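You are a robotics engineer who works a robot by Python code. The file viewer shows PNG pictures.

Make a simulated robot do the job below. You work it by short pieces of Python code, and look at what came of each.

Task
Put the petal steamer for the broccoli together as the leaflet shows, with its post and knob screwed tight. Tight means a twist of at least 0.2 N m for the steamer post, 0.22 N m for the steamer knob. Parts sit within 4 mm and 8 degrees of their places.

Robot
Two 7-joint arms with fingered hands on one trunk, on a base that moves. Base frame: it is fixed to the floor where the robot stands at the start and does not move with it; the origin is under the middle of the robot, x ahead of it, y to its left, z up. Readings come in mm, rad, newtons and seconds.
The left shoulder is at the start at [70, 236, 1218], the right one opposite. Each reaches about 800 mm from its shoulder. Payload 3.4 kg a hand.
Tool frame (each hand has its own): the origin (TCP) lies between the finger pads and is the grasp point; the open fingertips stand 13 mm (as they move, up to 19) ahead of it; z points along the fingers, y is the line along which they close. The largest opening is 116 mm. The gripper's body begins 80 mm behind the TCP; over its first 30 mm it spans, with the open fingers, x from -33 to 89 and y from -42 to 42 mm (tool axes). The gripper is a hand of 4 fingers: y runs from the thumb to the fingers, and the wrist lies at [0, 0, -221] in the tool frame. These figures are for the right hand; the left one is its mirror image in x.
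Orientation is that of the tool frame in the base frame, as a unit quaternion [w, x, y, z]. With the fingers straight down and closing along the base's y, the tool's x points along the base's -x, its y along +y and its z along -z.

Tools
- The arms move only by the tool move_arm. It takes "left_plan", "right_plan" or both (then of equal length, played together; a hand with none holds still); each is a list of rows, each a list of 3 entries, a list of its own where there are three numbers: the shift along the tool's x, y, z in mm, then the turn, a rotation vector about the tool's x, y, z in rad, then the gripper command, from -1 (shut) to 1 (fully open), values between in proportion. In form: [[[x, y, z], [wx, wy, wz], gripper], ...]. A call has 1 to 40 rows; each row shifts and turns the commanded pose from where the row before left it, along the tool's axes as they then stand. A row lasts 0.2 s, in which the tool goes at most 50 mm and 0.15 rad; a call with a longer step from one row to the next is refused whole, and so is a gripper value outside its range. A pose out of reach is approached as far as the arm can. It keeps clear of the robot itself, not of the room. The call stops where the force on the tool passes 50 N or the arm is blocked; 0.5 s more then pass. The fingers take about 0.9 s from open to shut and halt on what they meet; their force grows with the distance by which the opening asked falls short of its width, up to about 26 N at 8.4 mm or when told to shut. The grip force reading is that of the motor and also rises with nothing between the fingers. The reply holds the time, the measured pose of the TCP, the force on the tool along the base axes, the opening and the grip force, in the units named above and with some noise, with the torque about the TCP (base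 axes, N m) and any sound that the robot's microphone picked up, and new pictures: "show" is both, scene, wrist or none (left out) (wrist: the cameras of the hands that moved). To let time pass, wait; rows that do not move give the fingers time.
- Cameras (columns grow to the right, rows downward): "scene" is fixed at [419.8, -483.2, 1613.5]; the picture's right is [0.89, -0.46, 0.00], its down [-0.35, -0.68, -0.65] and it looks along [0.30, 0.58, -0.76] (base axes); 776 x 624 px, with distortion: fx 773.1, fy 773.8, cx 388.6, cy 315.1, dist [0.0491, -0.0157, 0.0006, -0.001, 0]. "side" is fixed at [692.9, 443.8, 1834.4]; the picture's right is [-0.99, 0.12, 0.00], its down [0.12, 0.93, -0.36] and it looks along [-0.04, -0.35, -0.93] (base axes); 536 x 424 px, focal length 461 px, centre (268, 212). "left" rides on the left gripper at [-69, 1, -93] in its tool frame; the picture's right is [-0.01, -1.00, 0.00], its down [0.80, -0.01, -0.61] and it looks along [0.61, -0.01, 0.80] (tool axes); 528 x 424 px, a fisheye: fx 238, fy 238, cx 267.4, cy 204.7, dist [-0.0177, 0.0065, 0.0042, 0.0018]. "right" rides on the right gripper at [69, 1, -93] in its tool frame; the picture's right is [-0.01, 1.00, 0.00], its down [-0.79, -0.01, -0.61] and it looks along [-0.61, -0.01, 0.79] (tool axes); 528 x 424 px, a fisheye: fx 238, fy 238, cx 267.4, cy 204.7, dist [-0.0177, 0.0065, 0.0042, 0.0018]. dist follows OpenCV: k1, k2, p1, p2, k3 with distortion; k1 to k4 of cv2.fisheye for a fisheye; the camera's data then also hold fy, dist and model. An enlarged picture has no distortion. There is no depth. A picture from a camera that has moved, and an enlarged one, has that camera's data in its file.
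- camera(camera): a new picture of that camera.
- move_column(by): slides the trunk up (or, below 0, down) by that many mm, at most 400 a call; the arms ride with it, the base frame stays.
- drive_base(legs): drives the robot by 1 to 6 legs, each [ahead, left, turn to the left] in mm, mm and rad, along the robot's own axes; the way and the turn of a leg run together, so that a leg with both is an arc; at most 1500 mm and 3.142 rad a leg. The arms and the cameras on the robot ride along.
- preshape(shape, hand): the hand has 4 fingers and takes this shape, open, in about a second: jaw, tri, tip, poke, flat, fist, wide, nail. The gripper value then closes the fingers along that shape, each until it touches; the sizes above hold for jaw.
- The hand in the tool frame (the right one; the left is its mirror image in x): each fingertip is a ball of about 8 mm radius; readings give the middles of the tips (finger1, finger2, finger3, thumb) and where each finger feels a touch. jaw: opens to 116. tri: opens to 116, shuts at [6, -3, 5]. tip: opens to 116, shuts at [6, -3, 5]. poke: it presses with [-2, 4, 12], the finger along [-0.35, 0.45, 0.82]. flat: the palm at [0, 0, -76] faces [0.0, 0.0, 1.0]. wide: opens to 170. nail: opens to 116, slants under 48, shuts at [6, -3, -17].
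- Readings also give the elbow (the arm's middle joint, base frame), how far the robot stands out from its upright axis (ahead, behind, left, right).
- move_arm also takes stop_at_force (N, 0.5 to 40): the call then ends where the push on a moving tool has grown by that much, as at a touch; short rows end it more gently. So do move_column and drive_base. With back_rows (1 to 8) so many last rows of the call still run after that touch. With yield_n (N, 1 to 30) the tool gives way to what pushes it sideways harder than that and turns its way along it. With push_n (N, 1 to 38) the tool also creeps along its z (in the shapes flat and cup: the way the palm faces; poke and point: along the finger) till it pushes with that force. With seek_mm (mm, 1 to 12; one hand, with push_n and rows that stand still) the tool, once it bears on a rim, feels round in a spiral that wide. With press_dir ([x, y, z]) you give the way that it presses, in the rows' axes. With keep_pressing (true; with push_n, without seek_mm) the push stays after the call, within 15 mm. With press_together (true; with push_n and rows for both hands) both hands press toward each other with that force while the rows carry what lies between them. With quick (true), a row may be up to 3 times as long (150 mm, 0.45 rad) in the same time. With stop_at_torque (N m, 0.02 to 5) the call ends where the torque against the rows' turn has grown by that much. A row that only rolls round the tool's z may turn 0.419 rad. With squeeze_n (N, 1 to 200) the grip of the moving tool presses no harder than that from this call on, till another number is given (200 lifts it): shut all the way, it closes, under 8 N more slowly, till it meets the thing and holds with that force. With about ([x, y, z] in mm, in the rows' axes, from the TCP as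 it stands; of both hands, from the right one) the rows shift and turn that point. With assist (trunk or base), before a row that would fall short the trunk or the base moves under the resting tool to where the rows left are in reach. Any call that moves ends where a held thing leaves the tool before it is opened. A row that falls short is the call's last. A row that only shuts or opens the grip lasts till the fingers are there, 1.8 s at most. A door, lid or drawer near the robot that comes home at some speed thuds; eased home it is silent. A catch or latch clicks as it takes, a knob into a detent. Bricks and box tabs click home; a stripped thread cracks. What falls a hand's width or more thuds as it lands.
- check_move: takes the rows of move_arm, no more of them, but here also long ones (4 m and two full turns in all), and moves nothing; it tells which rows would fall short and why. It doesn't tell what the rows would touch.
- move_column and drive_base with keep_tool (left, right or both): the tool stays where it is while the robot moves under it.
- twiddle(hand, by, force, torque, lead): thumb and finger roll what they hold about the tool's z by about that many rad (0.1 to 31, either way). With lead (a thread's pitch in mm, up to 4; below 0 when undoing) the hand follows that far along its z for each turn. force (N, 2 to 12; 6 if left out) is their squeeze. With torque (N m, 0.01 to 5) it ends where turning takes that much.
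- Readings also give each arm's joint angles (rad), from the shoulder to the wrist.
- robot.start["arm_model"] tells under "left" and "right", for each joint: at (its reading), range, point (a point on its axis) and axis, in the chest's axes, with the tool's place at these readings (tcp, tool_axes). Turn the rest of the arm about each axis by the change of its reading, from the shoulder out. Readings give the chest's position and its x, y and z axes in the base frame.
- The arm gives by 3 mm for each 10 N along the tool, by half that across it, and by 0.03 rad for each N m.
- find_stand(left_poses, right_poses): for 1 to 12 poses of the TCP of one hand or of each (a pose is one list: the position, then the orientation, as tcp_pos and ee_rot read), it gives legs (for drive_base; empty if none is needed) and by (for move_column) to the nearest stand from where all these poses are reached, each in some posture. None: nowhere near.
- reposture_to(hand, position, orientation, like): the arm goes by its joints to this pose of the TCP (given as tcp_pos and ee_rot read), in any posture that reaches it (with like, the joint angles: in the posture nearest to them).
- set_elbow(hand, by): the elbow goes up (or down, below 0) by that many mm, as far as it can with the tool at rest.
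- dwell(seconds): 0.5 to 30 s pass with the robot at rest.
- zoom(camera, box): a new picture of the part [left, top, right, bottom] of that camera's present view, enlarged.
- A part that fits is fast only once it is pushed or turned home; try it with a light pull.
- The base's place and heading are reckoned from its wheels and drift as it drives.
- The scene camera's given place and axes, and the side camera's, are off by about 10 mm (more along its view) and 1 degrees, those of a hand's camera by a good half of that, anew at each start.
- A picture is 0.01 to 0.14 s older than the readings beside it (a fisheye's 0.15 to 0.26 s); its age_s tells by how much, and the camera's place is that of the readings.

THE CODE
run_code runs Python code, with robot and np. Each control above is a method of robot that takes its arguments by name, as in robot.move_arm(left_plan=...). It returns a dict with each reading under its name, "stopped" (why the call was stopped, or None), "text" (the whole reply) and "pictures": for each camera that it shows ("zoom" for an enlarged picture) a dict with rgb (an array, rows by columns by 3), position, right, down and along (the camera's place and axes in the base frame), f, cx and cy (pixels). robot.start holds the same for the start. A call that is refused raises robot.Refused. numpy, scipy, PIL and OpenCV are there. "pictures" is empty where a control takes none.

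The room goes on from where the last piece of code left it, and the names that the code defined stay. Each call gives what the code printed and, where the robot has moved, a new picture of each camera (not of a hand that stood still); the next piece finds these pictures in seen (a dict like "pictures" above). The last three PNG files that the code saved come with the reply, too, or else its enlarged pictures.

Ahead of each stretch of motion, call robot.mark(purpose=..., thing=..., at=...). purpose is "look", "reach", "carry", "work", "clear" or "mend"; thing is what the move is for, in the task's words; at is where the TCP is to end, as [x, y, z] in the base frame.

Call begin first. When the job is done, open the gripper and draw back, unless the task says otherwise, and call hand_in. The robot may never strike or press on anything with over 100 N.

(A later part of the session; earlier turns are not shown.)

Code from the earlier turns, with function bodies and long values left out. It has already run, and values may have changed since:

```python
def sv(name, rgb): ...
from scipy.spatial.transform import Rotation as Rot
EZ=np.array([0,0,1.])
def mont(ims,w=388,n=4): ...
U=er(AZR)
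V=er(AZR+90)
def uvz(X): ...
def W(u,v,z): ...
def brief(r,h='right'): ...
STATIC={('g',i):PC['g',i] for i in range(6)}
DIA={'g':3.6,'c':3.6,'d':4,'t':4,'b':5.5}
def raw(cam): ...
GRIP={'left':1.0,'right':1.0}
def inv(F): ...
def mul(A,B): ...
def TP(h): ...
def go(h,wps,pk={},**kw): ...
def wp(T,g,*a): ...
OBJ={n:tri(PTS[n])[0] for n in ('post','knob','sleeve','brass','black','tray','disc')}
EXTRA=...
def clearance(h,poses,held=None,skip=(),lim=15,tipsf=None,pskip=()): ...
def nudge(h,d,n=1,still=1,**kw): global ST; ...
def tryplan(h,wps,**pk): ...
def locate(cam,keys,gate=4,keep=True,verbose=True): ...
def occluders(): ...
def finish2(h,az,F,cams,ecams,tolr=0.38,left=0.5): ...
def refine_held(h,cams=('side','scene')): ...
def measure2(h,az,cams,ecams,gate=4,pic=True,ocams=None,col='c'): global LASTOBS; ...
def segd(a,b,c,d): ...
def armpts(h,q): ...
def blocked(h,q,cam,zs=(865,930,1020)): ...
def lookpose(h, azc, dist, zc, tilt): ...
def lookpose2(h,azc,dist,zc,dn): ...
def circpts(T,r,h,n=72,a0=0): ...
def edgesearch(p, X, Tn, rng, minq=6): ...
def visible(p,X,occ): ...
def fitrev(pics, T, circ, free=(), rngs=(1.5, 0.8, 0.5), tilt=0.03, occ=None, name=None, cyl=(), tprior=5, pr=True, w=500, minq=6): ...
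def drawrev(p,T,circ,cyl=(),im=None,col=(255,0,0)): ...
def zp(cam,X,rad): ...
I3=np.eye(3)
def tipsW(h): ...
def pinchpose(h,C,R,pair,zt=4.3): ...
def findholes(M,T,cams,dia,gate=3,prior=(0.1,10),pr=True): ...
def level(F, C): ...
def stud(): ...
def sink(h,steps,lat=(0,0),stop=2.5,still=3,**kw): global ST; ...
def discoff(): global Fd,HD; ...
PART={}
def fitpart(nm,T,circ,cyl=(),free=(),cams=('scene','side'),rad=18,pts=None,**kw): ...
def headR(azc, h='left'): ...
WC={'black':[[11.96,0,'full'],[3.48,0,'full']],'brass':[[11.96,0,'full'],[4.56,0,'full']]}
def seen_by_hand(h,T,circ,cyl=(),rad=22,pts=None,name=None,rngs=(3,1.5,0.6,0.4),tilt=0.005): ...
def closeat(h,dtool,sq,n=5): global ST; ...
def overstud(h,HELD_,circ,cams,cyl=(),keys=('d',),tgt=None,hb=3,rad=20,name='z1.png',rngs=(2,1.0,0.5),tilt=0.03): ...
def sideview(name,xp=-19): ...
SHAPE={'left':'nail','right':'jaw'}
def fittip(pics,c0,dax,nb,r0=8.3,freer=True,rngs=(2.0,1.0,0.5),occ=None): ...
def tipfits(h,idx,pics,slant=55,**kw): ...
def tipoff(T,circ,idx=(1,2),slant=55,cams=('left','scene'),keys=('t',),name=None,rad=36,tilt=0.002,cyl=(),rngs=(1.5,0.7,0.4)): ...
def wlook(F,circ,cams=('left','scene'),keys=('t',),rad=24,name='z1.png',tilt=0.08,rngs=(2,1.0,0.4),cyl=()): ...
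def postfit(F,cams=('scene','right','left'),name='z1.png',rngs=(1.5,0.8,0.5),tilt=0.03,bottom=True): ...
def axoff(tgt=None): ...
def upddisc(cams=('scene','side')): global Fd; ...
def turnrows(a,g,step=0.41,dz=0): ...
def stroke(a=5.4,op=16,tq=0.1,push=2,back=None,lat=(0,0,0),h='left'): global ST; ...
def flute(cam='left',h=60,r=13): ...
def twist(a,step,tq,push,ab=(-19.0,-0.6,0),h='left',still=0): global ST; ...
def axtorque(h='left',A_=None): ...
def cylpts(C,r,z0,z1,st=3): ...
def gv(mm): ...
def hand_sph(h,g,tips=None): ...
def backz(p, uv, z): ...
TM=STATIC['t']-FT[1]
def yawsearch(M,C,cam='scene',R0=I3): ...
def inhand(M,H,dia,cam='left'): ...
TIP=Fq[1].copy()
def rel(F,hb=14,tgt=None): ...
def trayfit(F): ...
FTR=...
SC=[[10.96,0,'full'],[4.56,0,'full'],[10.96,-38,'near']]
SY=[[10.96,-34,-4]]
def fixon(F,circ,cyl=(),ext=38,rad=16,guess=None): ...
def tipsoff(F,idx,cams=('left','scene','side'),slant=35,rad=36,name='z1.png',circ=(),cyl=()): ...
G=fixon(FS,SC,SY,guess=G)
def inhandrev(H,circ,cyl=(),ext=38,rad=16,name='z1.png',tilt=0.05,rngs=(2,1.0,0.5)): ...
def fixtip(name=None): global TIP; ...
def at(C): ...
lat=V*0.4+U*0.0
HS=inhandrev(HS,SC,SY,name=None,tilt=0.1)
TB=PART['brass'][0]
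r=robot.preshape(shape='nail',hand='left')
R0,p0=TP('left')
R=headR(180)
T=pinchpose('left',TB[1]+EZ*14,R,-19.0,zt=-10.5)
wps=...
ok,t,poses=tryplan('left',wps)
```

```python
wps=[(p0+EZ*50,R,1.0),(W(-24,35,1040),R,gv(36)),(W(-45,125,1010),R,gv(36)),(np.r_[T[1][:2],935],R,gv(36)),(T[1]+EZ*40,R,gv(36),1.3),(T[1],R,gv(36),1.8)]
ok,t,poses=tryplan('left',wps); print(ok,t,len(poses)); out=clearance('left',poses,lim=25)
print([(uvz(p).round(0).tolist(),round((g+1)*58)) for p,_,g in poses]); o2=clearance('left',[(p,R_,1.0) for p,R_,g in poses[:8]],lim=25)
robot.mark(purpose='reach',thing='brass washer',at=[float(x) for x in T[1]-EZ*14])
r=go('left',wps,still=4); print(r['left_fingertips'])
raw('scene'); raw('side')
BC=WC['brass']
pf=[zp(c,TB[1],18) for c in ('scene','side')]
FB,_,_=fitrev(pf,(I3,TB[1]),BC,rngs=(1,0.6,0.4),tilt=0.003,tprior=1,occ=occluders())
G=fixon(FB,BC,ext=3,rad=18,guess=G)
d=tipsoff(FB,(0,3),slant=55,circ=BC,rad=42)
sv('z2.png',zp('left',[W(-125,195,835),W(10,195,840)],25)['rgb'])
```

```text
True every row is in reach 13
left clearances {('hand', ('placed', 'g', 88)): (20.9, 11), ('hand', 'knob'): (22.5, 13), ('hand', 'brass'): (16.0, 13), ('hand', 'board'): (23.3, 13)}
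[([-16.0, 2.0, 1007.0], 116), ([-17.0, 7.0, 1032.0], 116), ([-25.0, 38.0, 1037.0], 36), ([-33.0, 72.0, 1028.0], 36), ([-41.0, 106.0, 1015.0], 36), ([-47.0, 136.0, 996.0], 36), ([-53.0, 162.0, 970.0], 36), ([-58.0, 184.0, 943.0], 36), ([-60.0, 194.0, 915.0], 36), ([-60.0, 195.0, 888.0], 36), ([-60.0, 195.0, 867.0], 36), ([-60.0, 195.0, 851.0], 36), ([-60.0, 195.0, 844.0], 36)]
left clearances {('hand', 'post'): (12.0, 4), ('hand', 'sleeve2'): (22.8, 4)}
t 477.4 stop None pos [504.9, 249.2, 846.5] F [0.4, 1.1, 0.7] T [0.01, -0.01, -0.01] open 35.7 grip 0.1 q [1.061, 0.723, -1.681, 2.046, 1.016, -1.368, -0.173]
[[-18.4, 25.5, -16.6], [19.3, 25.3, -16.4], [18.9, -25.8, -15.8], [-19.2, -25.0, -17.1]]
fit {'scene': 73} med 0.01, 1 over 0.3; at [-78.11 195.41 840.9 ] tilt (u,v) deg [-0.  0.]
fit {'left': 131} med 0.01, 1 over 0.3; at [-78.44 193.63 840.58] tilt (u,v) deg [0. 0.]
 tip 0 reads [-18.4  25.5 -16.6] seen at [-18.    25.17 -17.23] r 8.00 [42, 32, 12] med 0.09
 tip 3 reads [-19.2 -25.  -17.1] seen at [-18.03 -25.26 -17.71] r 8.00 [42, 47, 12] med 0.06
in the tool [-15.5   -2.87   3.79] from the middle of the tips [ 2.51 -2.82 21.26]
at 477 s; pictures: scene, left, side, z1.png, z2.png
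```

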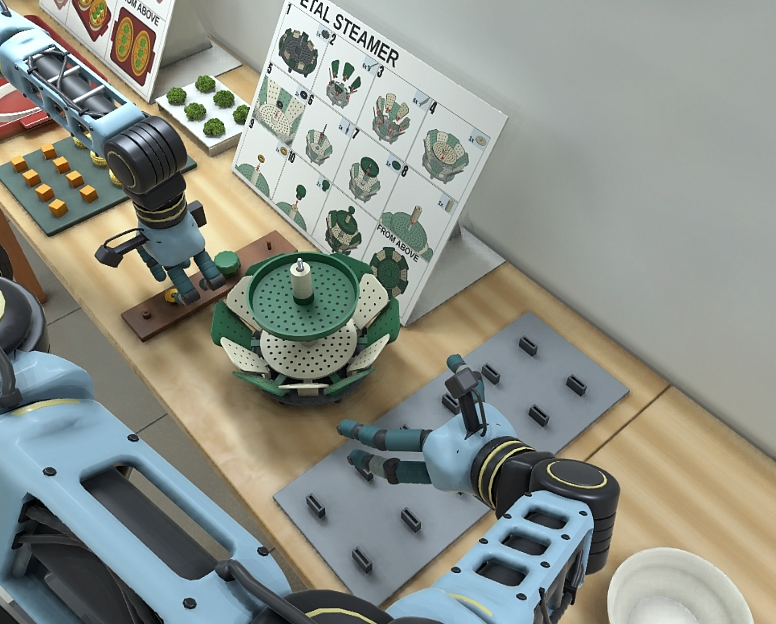

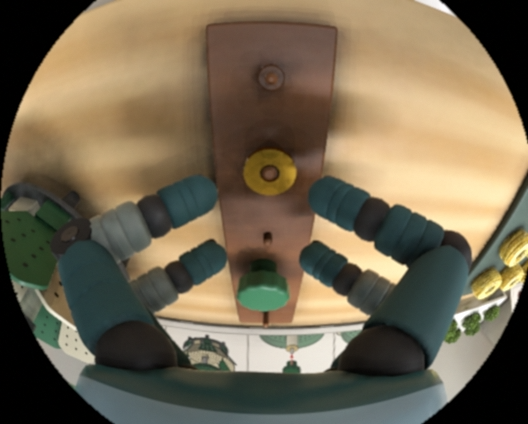

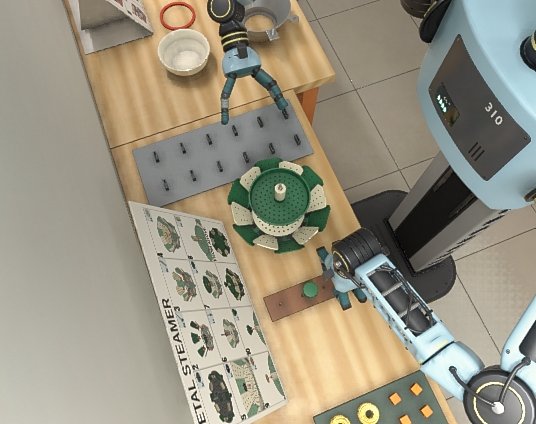

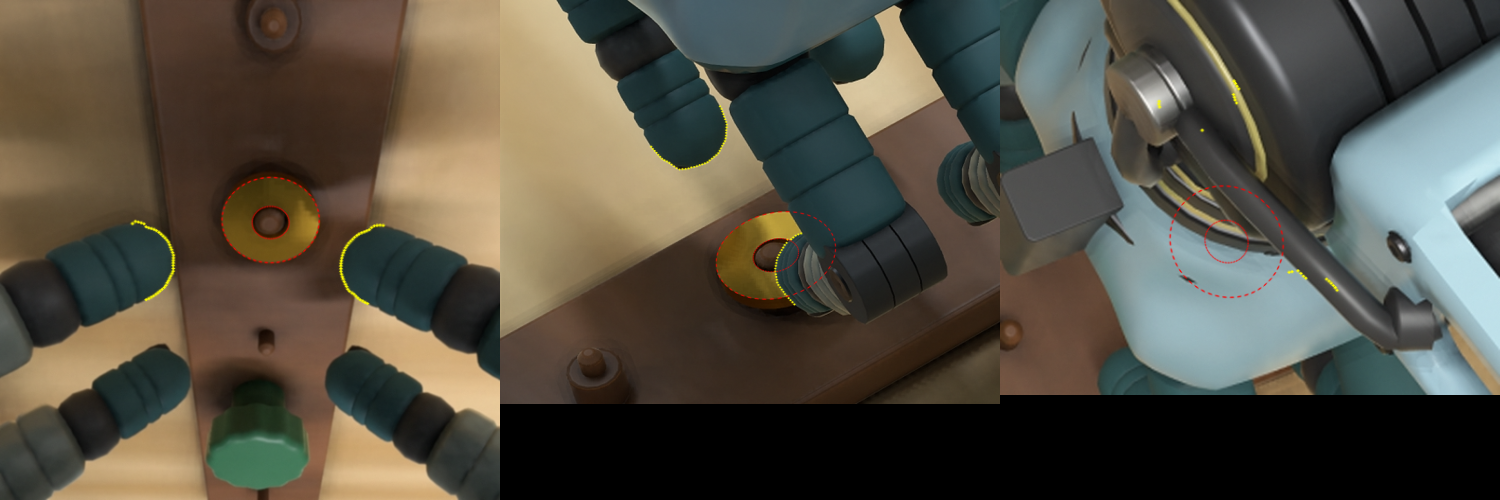

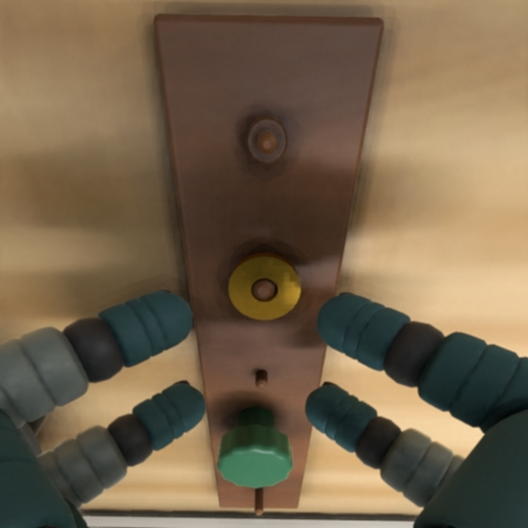

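```python
rows=[[[1.6,-1.8,6],[0,0,0],gv(36)],[[0.6,-0.6,6],[0,0,0],gv(36)],[[0,0,2.8],[0,0,0],gv(36)]]+[[[0,0,0],[0,0,0],gv(36)]]*4
r=robot.move_arm(left_plan=rows); ST=r; brief(r,'left'); raw('scene'); raw('side')
G=fixon(FB,BC,ext=3,rad=18,guess=G)
d=tipsoff(FB,(0,3),cams=('left','scene'),slant=55,circ=BC,rad=36)
```

```text
t 478.9 stop None pos [506.1, 253.6, 830.1] F [-0.4, 0.0, -0.6] T [0.02, -0.01, -0.01] open 35.7 grip 0.2 q [1.04, 0.721, -1.693, 2.009, 0.993, -1.335, -0.19]
fit {'left': 129} med 0.01, 4 over 0.3; at [-77.92 196.65 841.56] tilt (u,v) deg [0. 0.]
 tip 0 reads [-18.4  25.5 -16.6] seen at [-17.89  25.13 -17.24] r 7.99 [42, 32] med 0.05
 tip 3 reads [-19.2 -25.  -17.1] seen at [-17.94 -25.25 -17.64] r 8.00 [42, 47] med 0.07
in the tool [-17.49   0.69 -10.94] from the middle of the tips [0.43 0.74 6.5 ]
at 479 s; pictures: scene, left, side, z1.png
```

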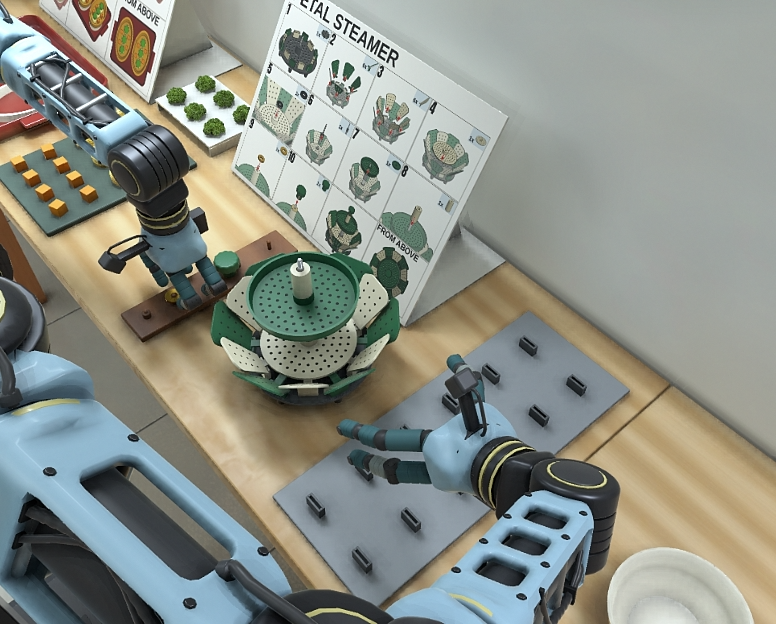

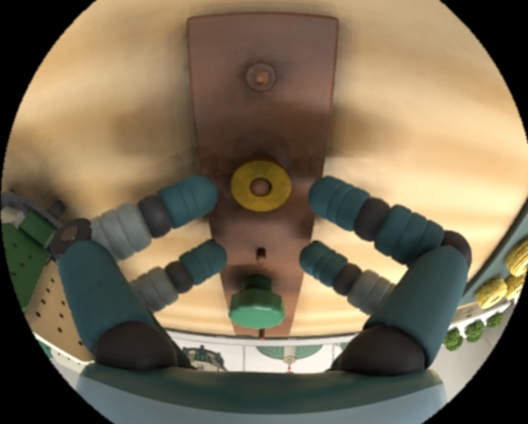

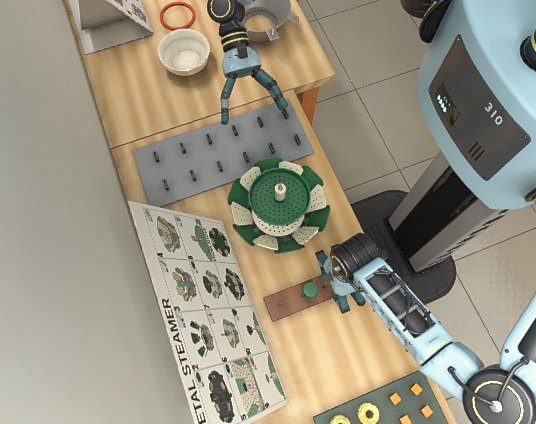

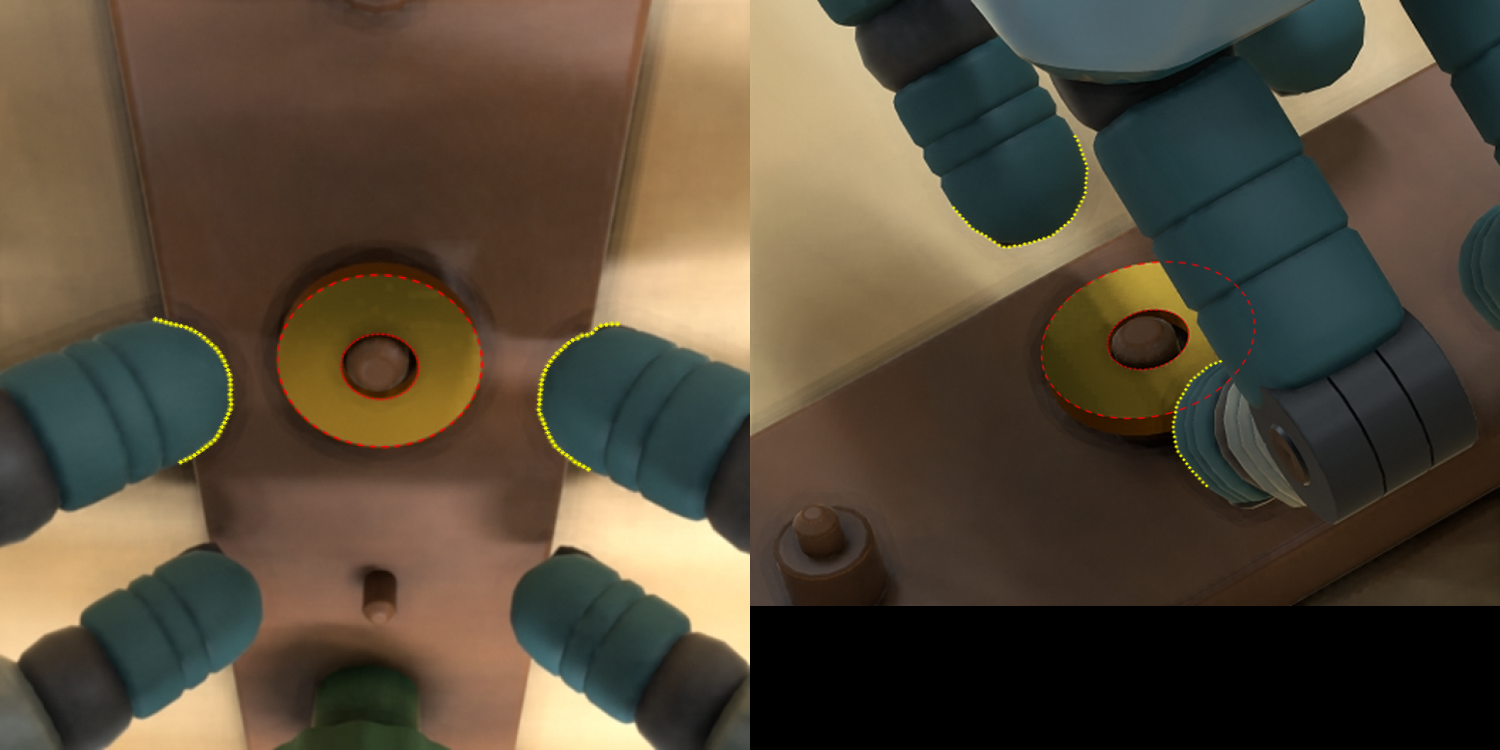

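```python
HB=mul(inv(TP('left')),FB)
r=robot.move_arm(left_plan=[[[0,0,0],[0,0,0],-1]]*4,squeeze_n=5); ST=r; GRIP['left']=-1; brief(r,'left'); print(r['left_fingertips'],r.get('left_touch'),r.get('left_mean force'))
print(HB[1].round(2)); HB=inhandrev(HB,BC,ext=3,rad=22,tilt=0.1)
raw('scene'); sv('z2.png',zp('scene',FB[1]+EZ*3,28)['rgb'])
```

```text
t 481.2 stop None pos [506.3, 251.4, 831.6] F [0.6, 0.3, 2.3] T [-0.01, 0.06, 0.03] open 7.4 grip 5.5 q [1.04, 0.723, -1.693, 2.009, 0.997, -1.335, -0.192]
[[-18.6, 15.2, -17.1], [18.4, 5.9, -19.0], [18.3, -6.6, -19.3], [-19.4, -13.1, -17.3]] [[-17.9, 14.1, -8.9], None, None, [-17.8, -10.2, -9.0]] [-0.15, 0.26, 0.94]
[-17.49   0.69 -10.94]
in the hand [-18.14   1.5  -11.61] axis [ 0.019 -0.004 -1.   ]
at 481 s; pictures: scene, left, side, z1.png, z2.png
```

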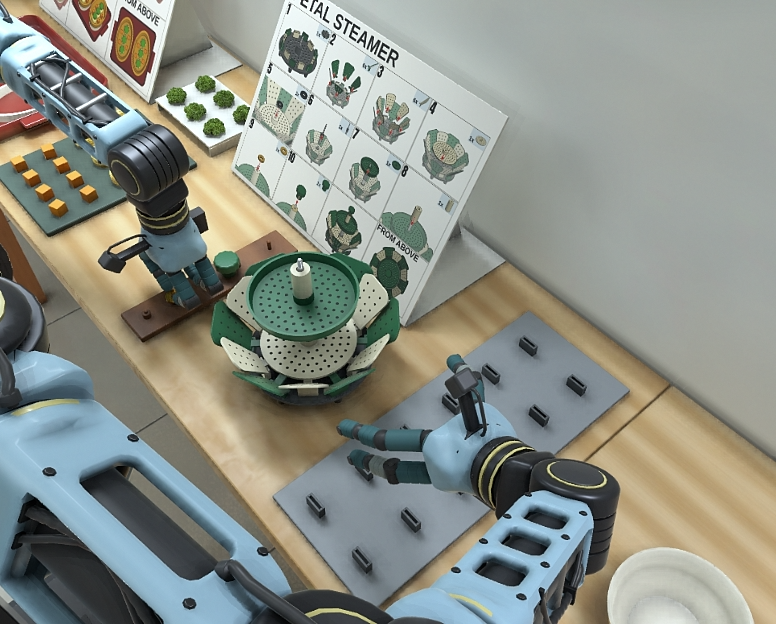

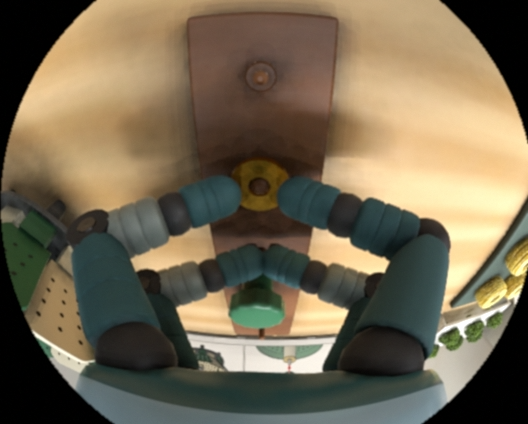

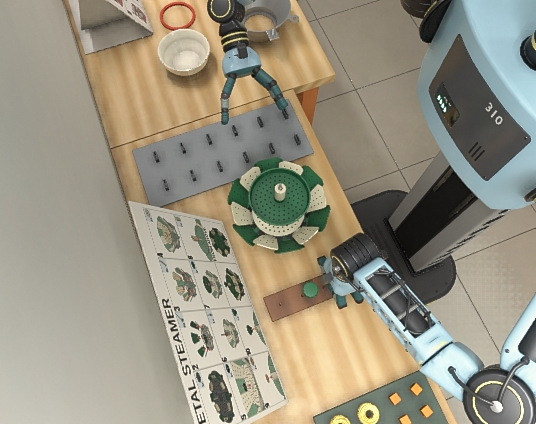

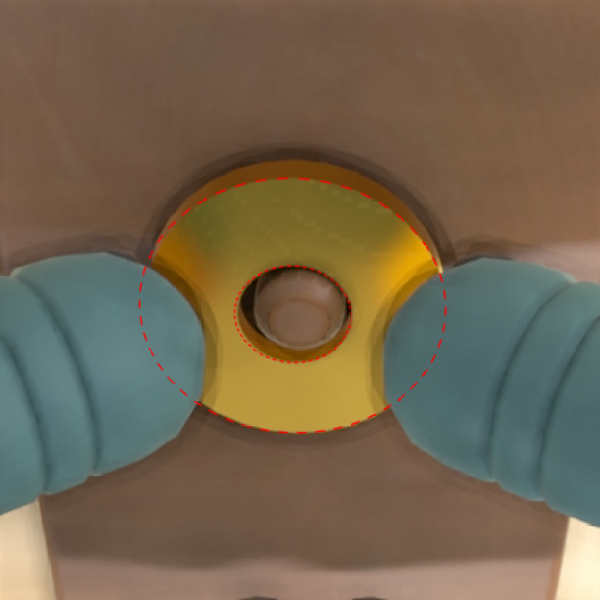

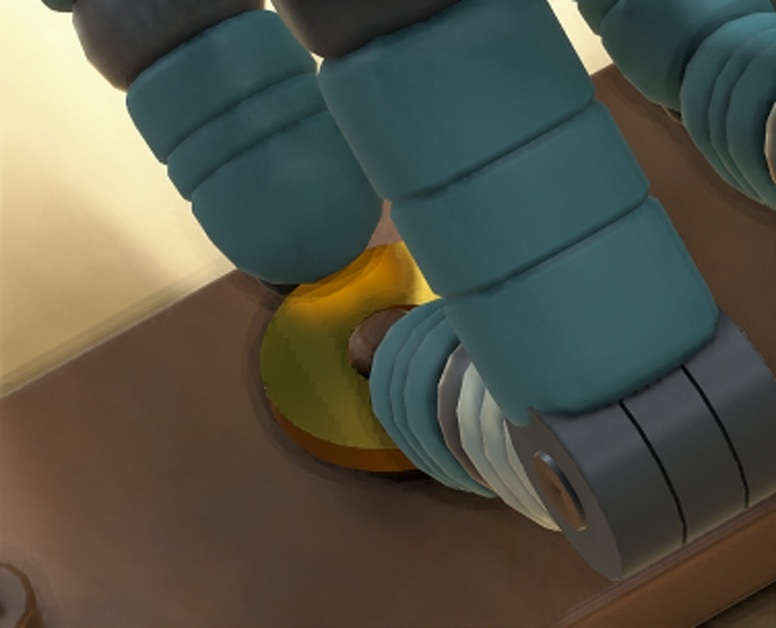

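```python
robot.mark(purpose='carry',thing='brass washer',at=[float(TIP[0])+19,float(TIP[1]),983.0])
r=nudge('left',EZ*5,n=2,still=3); print(r['left_fingertips'],r.get('left_touch'),r.get('left_mean force'))
HB=inhandrev(HB,BC,ext=3,rad=22,tilt=0.1)
upddisc(); fixtip()
FTR=findholes(TM,FTR,['scene','side'],DIA['t'],gate=4,prior=(0.05,3)); STATIC['t']=TM@FTR[0].T+FTR[1]
```

```text
t 482.3 stop None pos [505.9, 254.0, 835.5] F [-0.1, 0.0, -0.5] T [-0.01, 0.07, -0.02] open 7.4 grip 5.1 q [1.045, 0.726, -1.688, 2.019, 1.002, -1.344, -0.192]
[[-18.6, 15.2, -17.1], [18.4, 5.9, -19.0], [18.3, -6.6, -19.3], [-19.4, -13.1, -17.3]] [[-18.0, 14.2, -8.3], None, None, [-18.5, -9.6, -8.3]] [-0.06, -0.37, -0.31]
in the hand [-18.33   1.8  -11.69] axis [ 0.026  0.009 -1.   ]
disc at [  2.01   2.93 876.14] turned since start deg -8.98 tilt [-0.05 -0.01]
fit {'scene': 55, 'side': 58} med 0.11, 11 over 0.3; at [   1.93    2.32 1005.98] tilt (u,v) deg [ 0.02 -0.01]
[('scene', 75), ('side', 77)] med 0.068 max 0.30 at [  1.8    2.71 952.9 ] tilt (u,v) deg [0.03 0.05]
at 482 s; pictures: scene, left, side, z1.png
```

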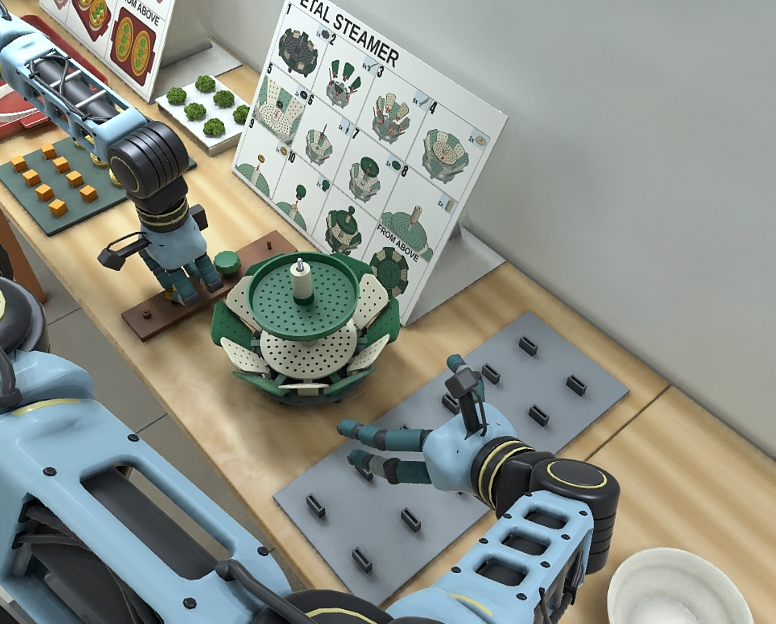

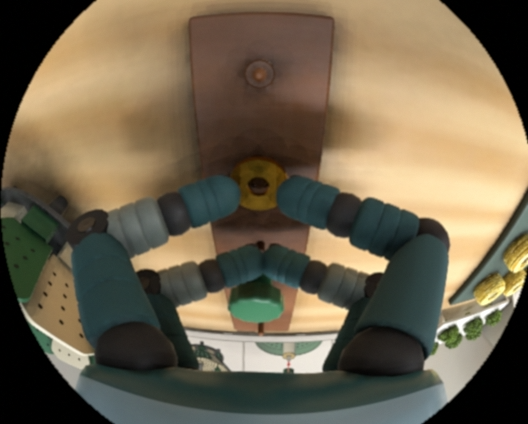

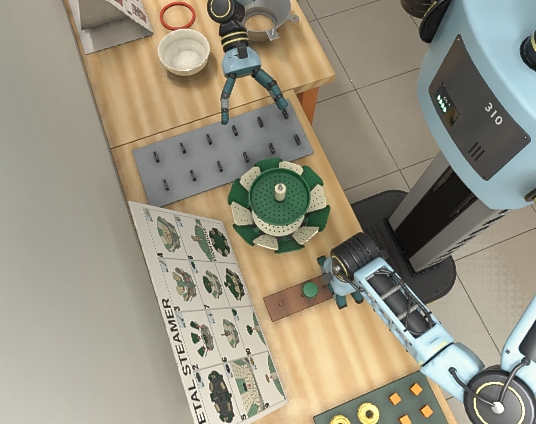

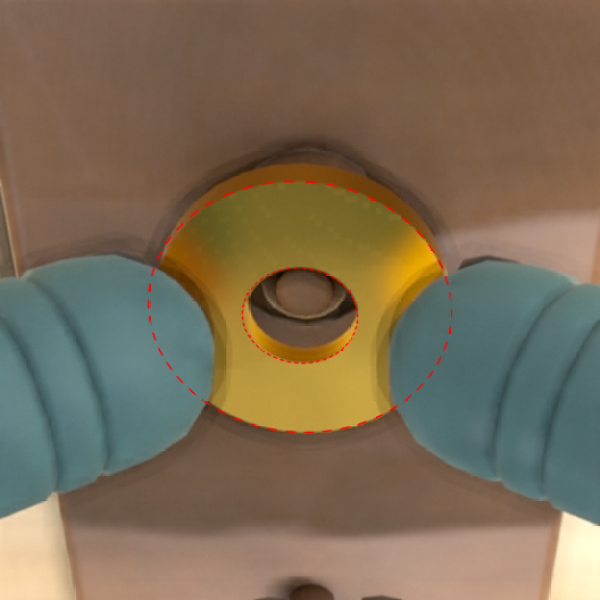

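```python
EXTRA.pop('brass',None)
raw('left'); T0=TP('left'); F0=mul(T0,HB)
def at(C): return mul((F0[0],np.array(C,float)),inv(HB))
Cend=TIP+EZ*(3+5)
wps=[wp(at(F0[1]+EZ*40),-1),wp(at(W(-66,172,955)),-1),wp(at(W(-36,95,1025)),-1),wp(at(Cend+EZ*16+V*6-U*2),-1),wp(at(Cend),-1,1.5)]
ok,t,poses=tryplan('left',wps,vmax=36); print(ok,t,len(poses)); out=clearance('left',[(p,R_,gv(12)) for p,R_,g in poses],lim=25)
for p,R_,g in poses: print(uvz(R_@(HB[1]+[0,0,3])+p).round(0),end=' ')
r=go('left',wps,pk=dict(vmax=36),still=4); print(r['left_fingertips'],r.get('left_touch'))
HB=inhandrev(HB,BC,ext=3,rad=22,tilt=0.1,name=None)
F,d=overstud('left',HB,BC,('scene','left'),keys=('t',),tgt=TIP,hb=3,rad=18,tilt=0.02)
```

```text
True every row is in reach 12
left clearances {('hand', 'knob'): (18.8, 1), ('hand', 'post'): (6.3, 12), ('hand', 'sleeve2'): (19.1, 12)}
[-77. 197. 861.] [-76. 194. 888.] [-72. 184. 918.] [-66. 172. 947.] [-58. 151. 971.] [-49. 128. 992.] [ -39.  104. 1012.] [ -28.   77. 1022.] [ -16.   47. 1025.] [  -5.   19. 1025.] [   1.    5. 1018.] [   2.    2. 1011.] t 485.6 stop None pos [629.3, 82.1, 1004.0] F [0.4, 1.0, 0.0] T [-0.03, 0.02, 0.02] open 6.9 grip 5.4 q [1.374, 0.024, -1.447, 1.449, 1.36, -1.663, -0.173]
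[[-18.7, 14.8, -17.8], [18.4, 5.9, -19.0], [18.3, -6.6, -19.3], [-19.4, -13.1, -17.3]] [[-18.0, 13.9, -8.9], None, None, [-17.7, -10.9, -8.4]]
in the hand [-20.46   0.75 -15.88] axis [-0.184  0.059 -0.981]
fit {'scene': 9, 'left': 48} med 0.07, 5 over 0.3; at [  -0.59    2.33 1018.29] tilt (u,v) deg [-11.5   -3.76]
bottom from the tip (u,v,z) [-1.92  0.21  9.38] in the tool [-20.07   0.83 -15.15]
at 486 s; pictures: scene, left, side, z1.png
```

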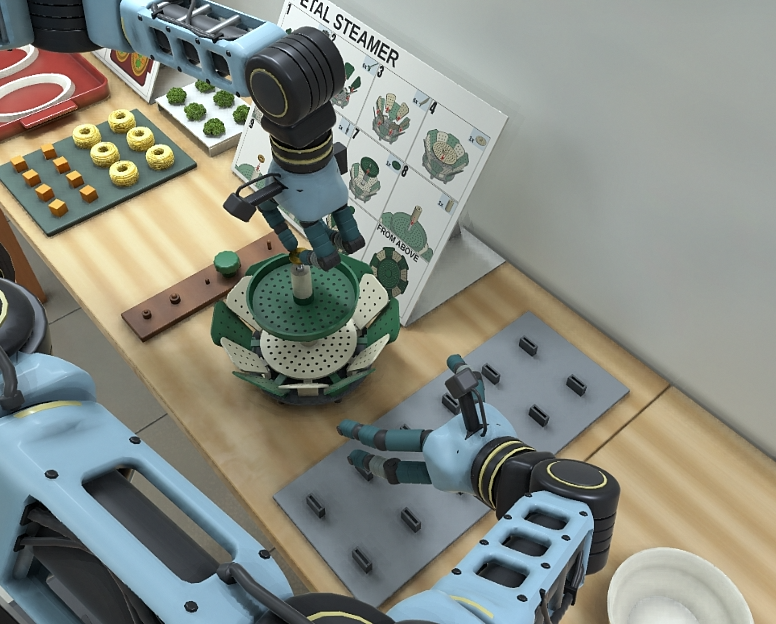

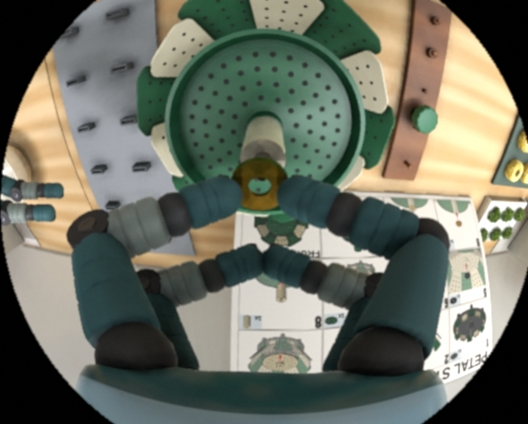

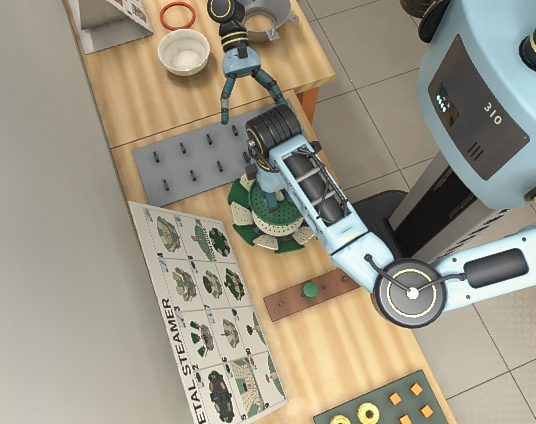

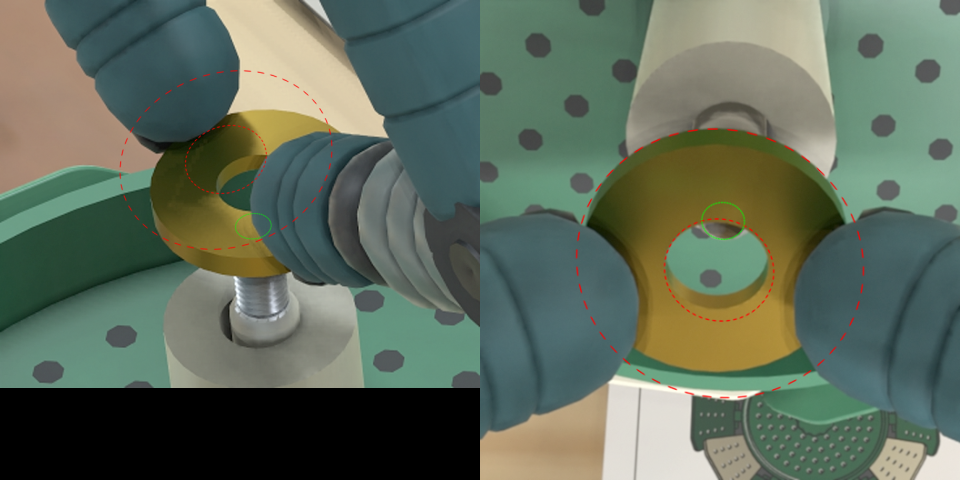

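```python
HB=(Rot.from_rotvec([0,0,0]).as_matrix()@np.diag([1,-1,-1.]),np.array([-18.3,1.6,-11.6]))
BC2=BC+[[11.96,-3,'near']]
F,d=overstud('left',HB,BC2,('scene','left'),keys=('t',),tgt=TIP,hb=3,rad=18,tilt=0.03,rngs=(0.9,0.6,0.4))
F,d=overstud('left',mul(inv(TP('left')),F),BC2,('scene','left'),keys=('t',),tgt=TIP,hb=3,rad=18,tilt=0.03,rngs=(0.6,0.4))
```

```text
fit {'scene': 55, 'left': 71} med 0.06, 1 over 0.3; at [   2.62    1.92 1012.78] tilt (u,v) deg [0.09 1.8 ]
bottom from the tip (u,v,z) [ 0.69 -0.49  3.8 ] in the tool [-16.85   1.26  -9.64]
fit {'scene': 56, 'left': 71} med 0.06, 0 over 0.3; at [   2.65    1.88 1012.67] tilt (u,v) deg [0.17 2.65]
bottom from the tip (u,v,z) [ 0.72 -0.58  3.69] in the tool [-16.82   1.31  -9.53]
at 486 s; pictures: z1.png
```

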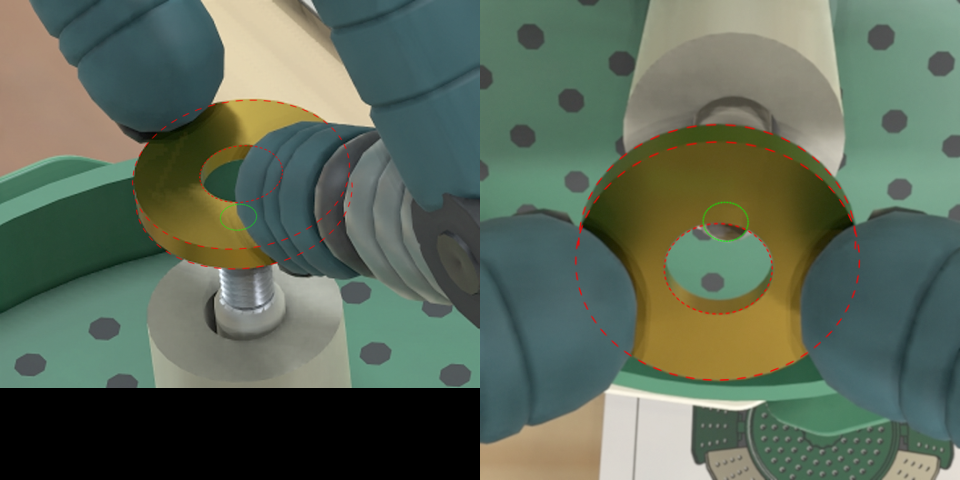

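```python
HB=mul(inv(TP('left')),F)
lat=-U*0.45+V*0.4
r=sink('left',[1.5,2.5,3,3,3,2,1.5,1],lat=lat[:2],stop=3.0,still=3)
F,d=overstud('left',HB,BC2,('scene','left'),keys=('t',),tgt=TIP,hb=3,rad=18,tilt=0.03,rngs=(0.9,0.6,0.4))
```

```text
t 488.0 stop None pos [627.3, 84.8, 986.8] F [0.0, 0.8, 0.1] T [-0.02, 0.02, 0.03] open 6.4 grip 4.8 q [1.344, 0.03, -1.47, 1.447, 1.333, -1.634, -0.176]
mean force [-0.03, 0.13, 0.03] [[-18.4, 13.6, -8.1], None, None, [-16.9, -9.6, -7.7]]
fit {'scene': 59, 'left': 75} med 0.03, 3 over 0.3; at [  2.12   2.22 994.46] tilt (u,v) deg [-0.03 -0.56]
bottom from the tip (u,v,z) [  0.19  -0.06 -14.52] in the tool [-16.96   2.03  -9.24]
at 488 s; pictures: scene, left, side, z1.png
```

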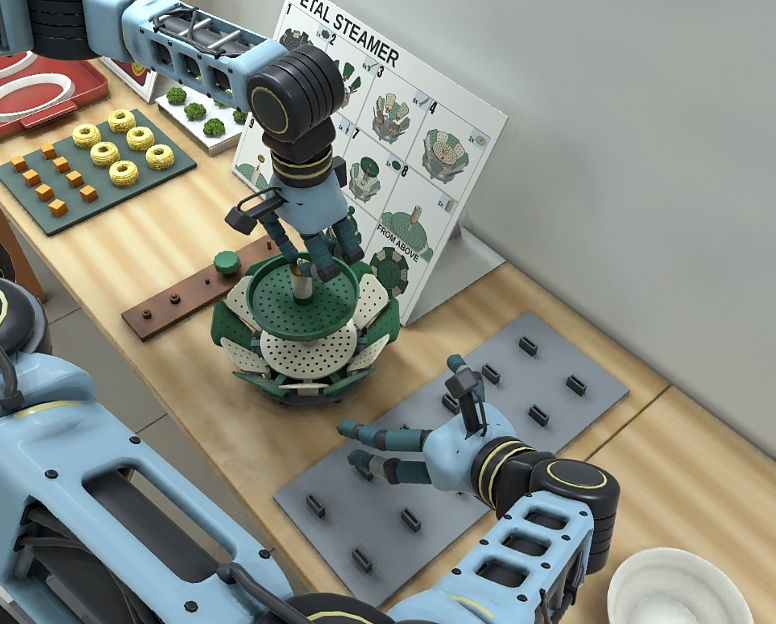

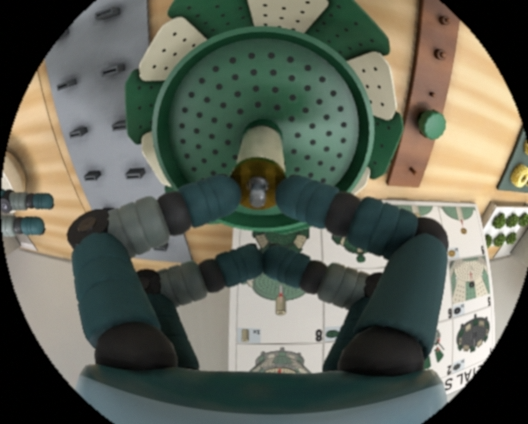

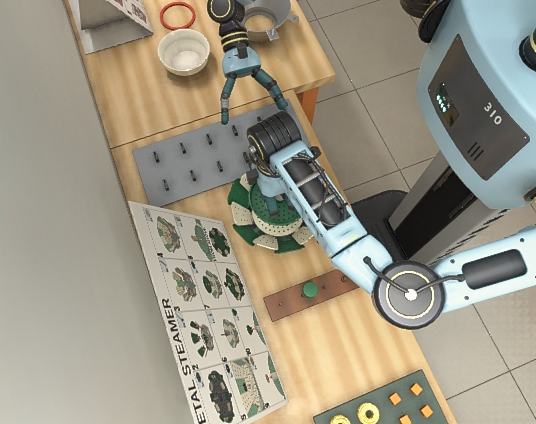

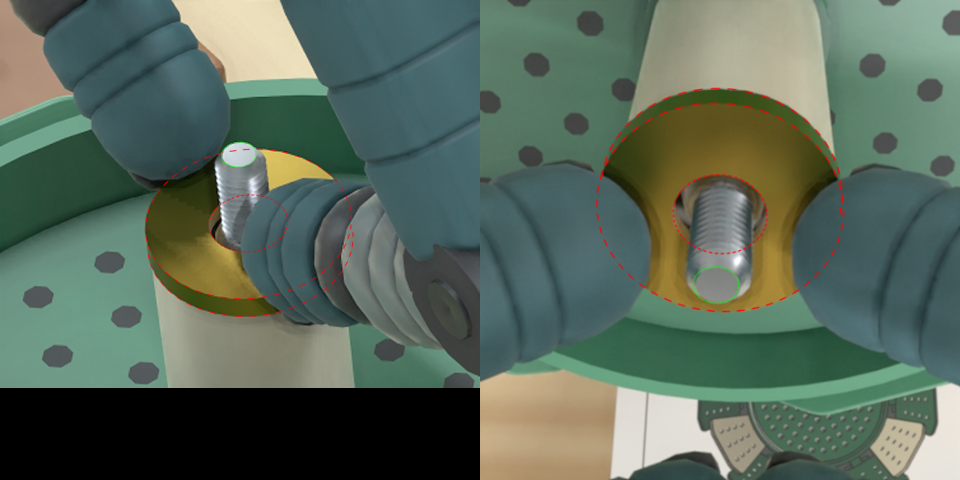

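```python
raw('left'); R0,p0=TP('left')
robot.mark(purpose='clear',thing='brass washer',at=[float(x) for x in p0+EZ*50])
r=robot.preshape(shape='jaw',hand='left'); ST=r; SHAPE['left']='jaw'; GRIP['left']=1.0; brief(r,'left'); raw('left'); R0,p0=TP('left')
EXTRA['brass2']=cylpts(TIP,12,991,994)
KN=OBJ['knob'].copy(); print(uvz(KN))
R=headR(235); C=np.r_[KN[:2],880]
wps=[(p0+EZ*52,R0,1.0),(W(16,40,1040),headR(188),gv(52)),(W(8,150,1000),headR(212),gv(52)),(C+EZ*45,headR(230),gv(52)),(C,R,gv(52),1.5)]
ok,t,poses=tryplan('left',wps); print(ok,t,len(poses)); out=clearance('left',poses,lim=30)
print([(uvz(p).round(0).tolist(),round((g+1)*58)) for p,_,g in poses]); o2=clearance('left',[(p,R_,1.0) for p,R_,g in poses[:8]],lim=25)
o3=clearance('left',[(C-EZ*27,R,gv(52))],lim=40)
raw('scene'); locate('left',['t'],4,keep=False)
F,_,_=fitrev([zp(c,TIP-EZ*10,18) for c in ('scene','left')],(I3,TIP-EZ*12),BC2,rngs=(0.9,0.6,0.4),tilt=0.03,occ=occluders(),name='z1.png')
```

```text
t 488.9 stop None pos [627.5, 84.8, 986.6] F [0.3, -1.0, -0.3] T [-0.04, 0.0, 0.03] open 114.4 grip 0.0 q [1.344, 0.03, -1.47, 1.447, 1.333, -1.634, -0.176]
[  4.436 191.914 856.532]
True every row is in reach 12
left clearances {('hand', 'post'): (18.6, 3), ('hand', 'brass2'): (25.1, 4), ('hand', 'sleeve2'): (28.2, 4), ('hand', 'knob'): (17.0, 12), ('hand', ('placed', 'g', 88)): (29.8, 12)}
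[([22.0, 4.0, 1006.0], 116), ([21.0, 9.0, 1031.0], 116), ([17.0, 35.0, 1038.0], 62), ([14.0, 66.0, 1030.0], 52), ([12.0, 98.0, 1019.0], 52), ([10.0, 129.0, 1007.0], 52), ([8.0, 154.0, 988.0], 52), ([6.0, 172.0, 961.0], 52), ([5.0, 186.0, 933.0], 52), ([4.0, 191.0, 908.0], 52), ([4.0, 192.0, 889.0], 52), ([4.0, 192.0, 880.0], 52)]
left clearances {('hand', 'post'): (12.0, 4), ('hand', 'sleeve2'): (21.2, 5), ('hand', 'brass2'): (18.4, 5)}
left clearances {('hand', ('placed', 'g', 88)): (32.0, 1), ('hand', ('placed', 'c', 118)): (35.7, 1), ('hand', 'knob'): (10.8, 1), ('hand', 'board'): (10.6, 1), ('hand', 'table'): (14.7, 1)}
locate left {'t': 64} med 0.032 max 0.25 rot [-0.8 -0.8 -0.1] shift [-2.69 -0.34  0.05] at pts [ 2.57  0.43 -0.09]
fit {'scene': 169, 'left': 173} med 0.02, 10 over 0.3; at [  2.49   2.6  993.79] tilt (u,v) deg [-0.14  0.  ]
at 489 s; pictures: scene, left, side, z1.png
```

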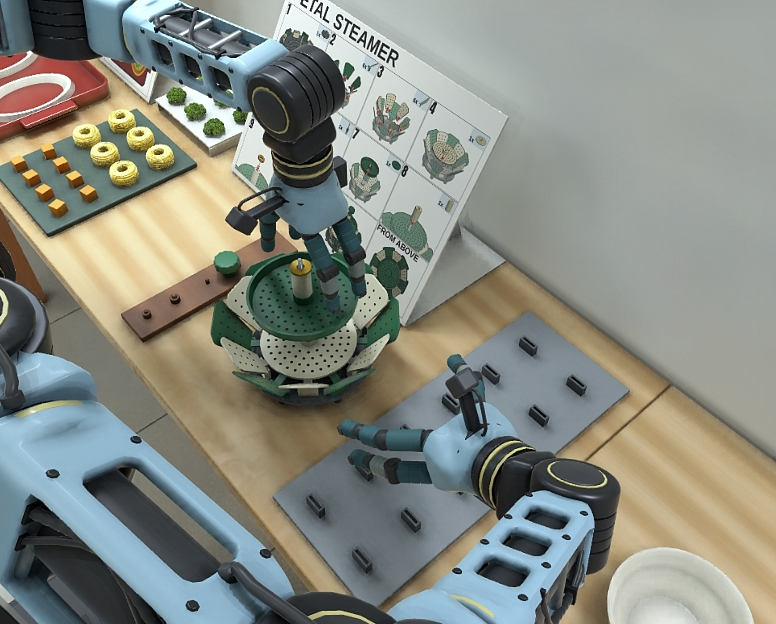

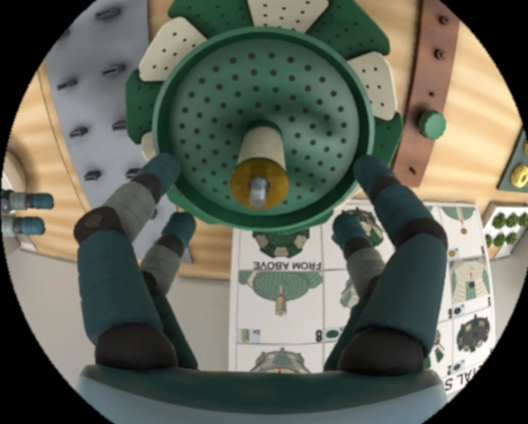

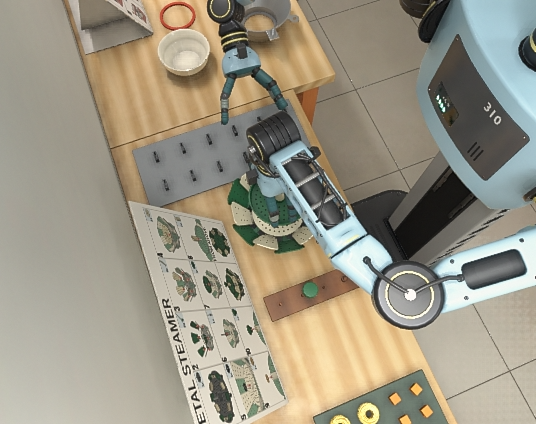

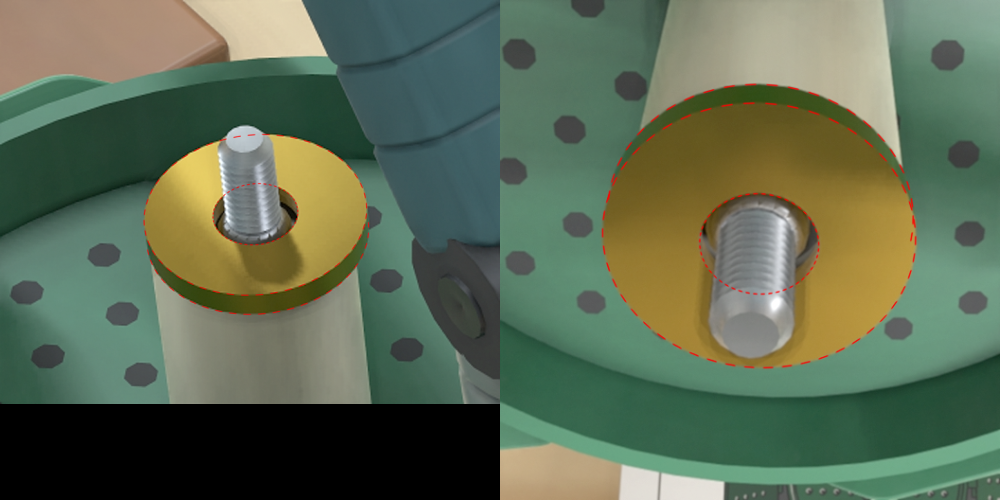

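```python
C=np.r_[KN[:2],854.0]
wps=[(p0+EZ*52,R0,1.0),(W(16,40,1040),headR(188),gv(50)),(W(8,150,1000),headR(212),gv(50)),(C+EZ*65,headR(230),gv(50)),(C+EZ*22,R,gv(50),1.2),(C,R,gv(50),2)]
robot.mark(purpose='reach',thing='steamer knob',at=[float(x) for x in C])
r=go('left',wps,still=4); print(r['left_fingertips'])
raw('scene'); raw('side'); raw('left')
sv('z1.png',mont([zp(c,[KN,KN-EZ*27],30)['rgb'] for c in ('left','scene','side')],520,3))
```

```text
t 492.3 stop None pos [573.3, 260.8, 852.8] F [-0.7, 0.2, -0.4] T [-0.03, -0.01, 0.02] open 49.4 grip 0.1 q [1.061, 0.641, -1.545, 1.817, 1.107, -1.403, 0.593]
[[-19.8, 32.3, 5.0], [18.7, 33.0, 5.3], [18.5, -32.7, 5.7], [-19.2, -32.6, 5.3]]
at 492 s; pictures: scene, left, side, z1.png
```

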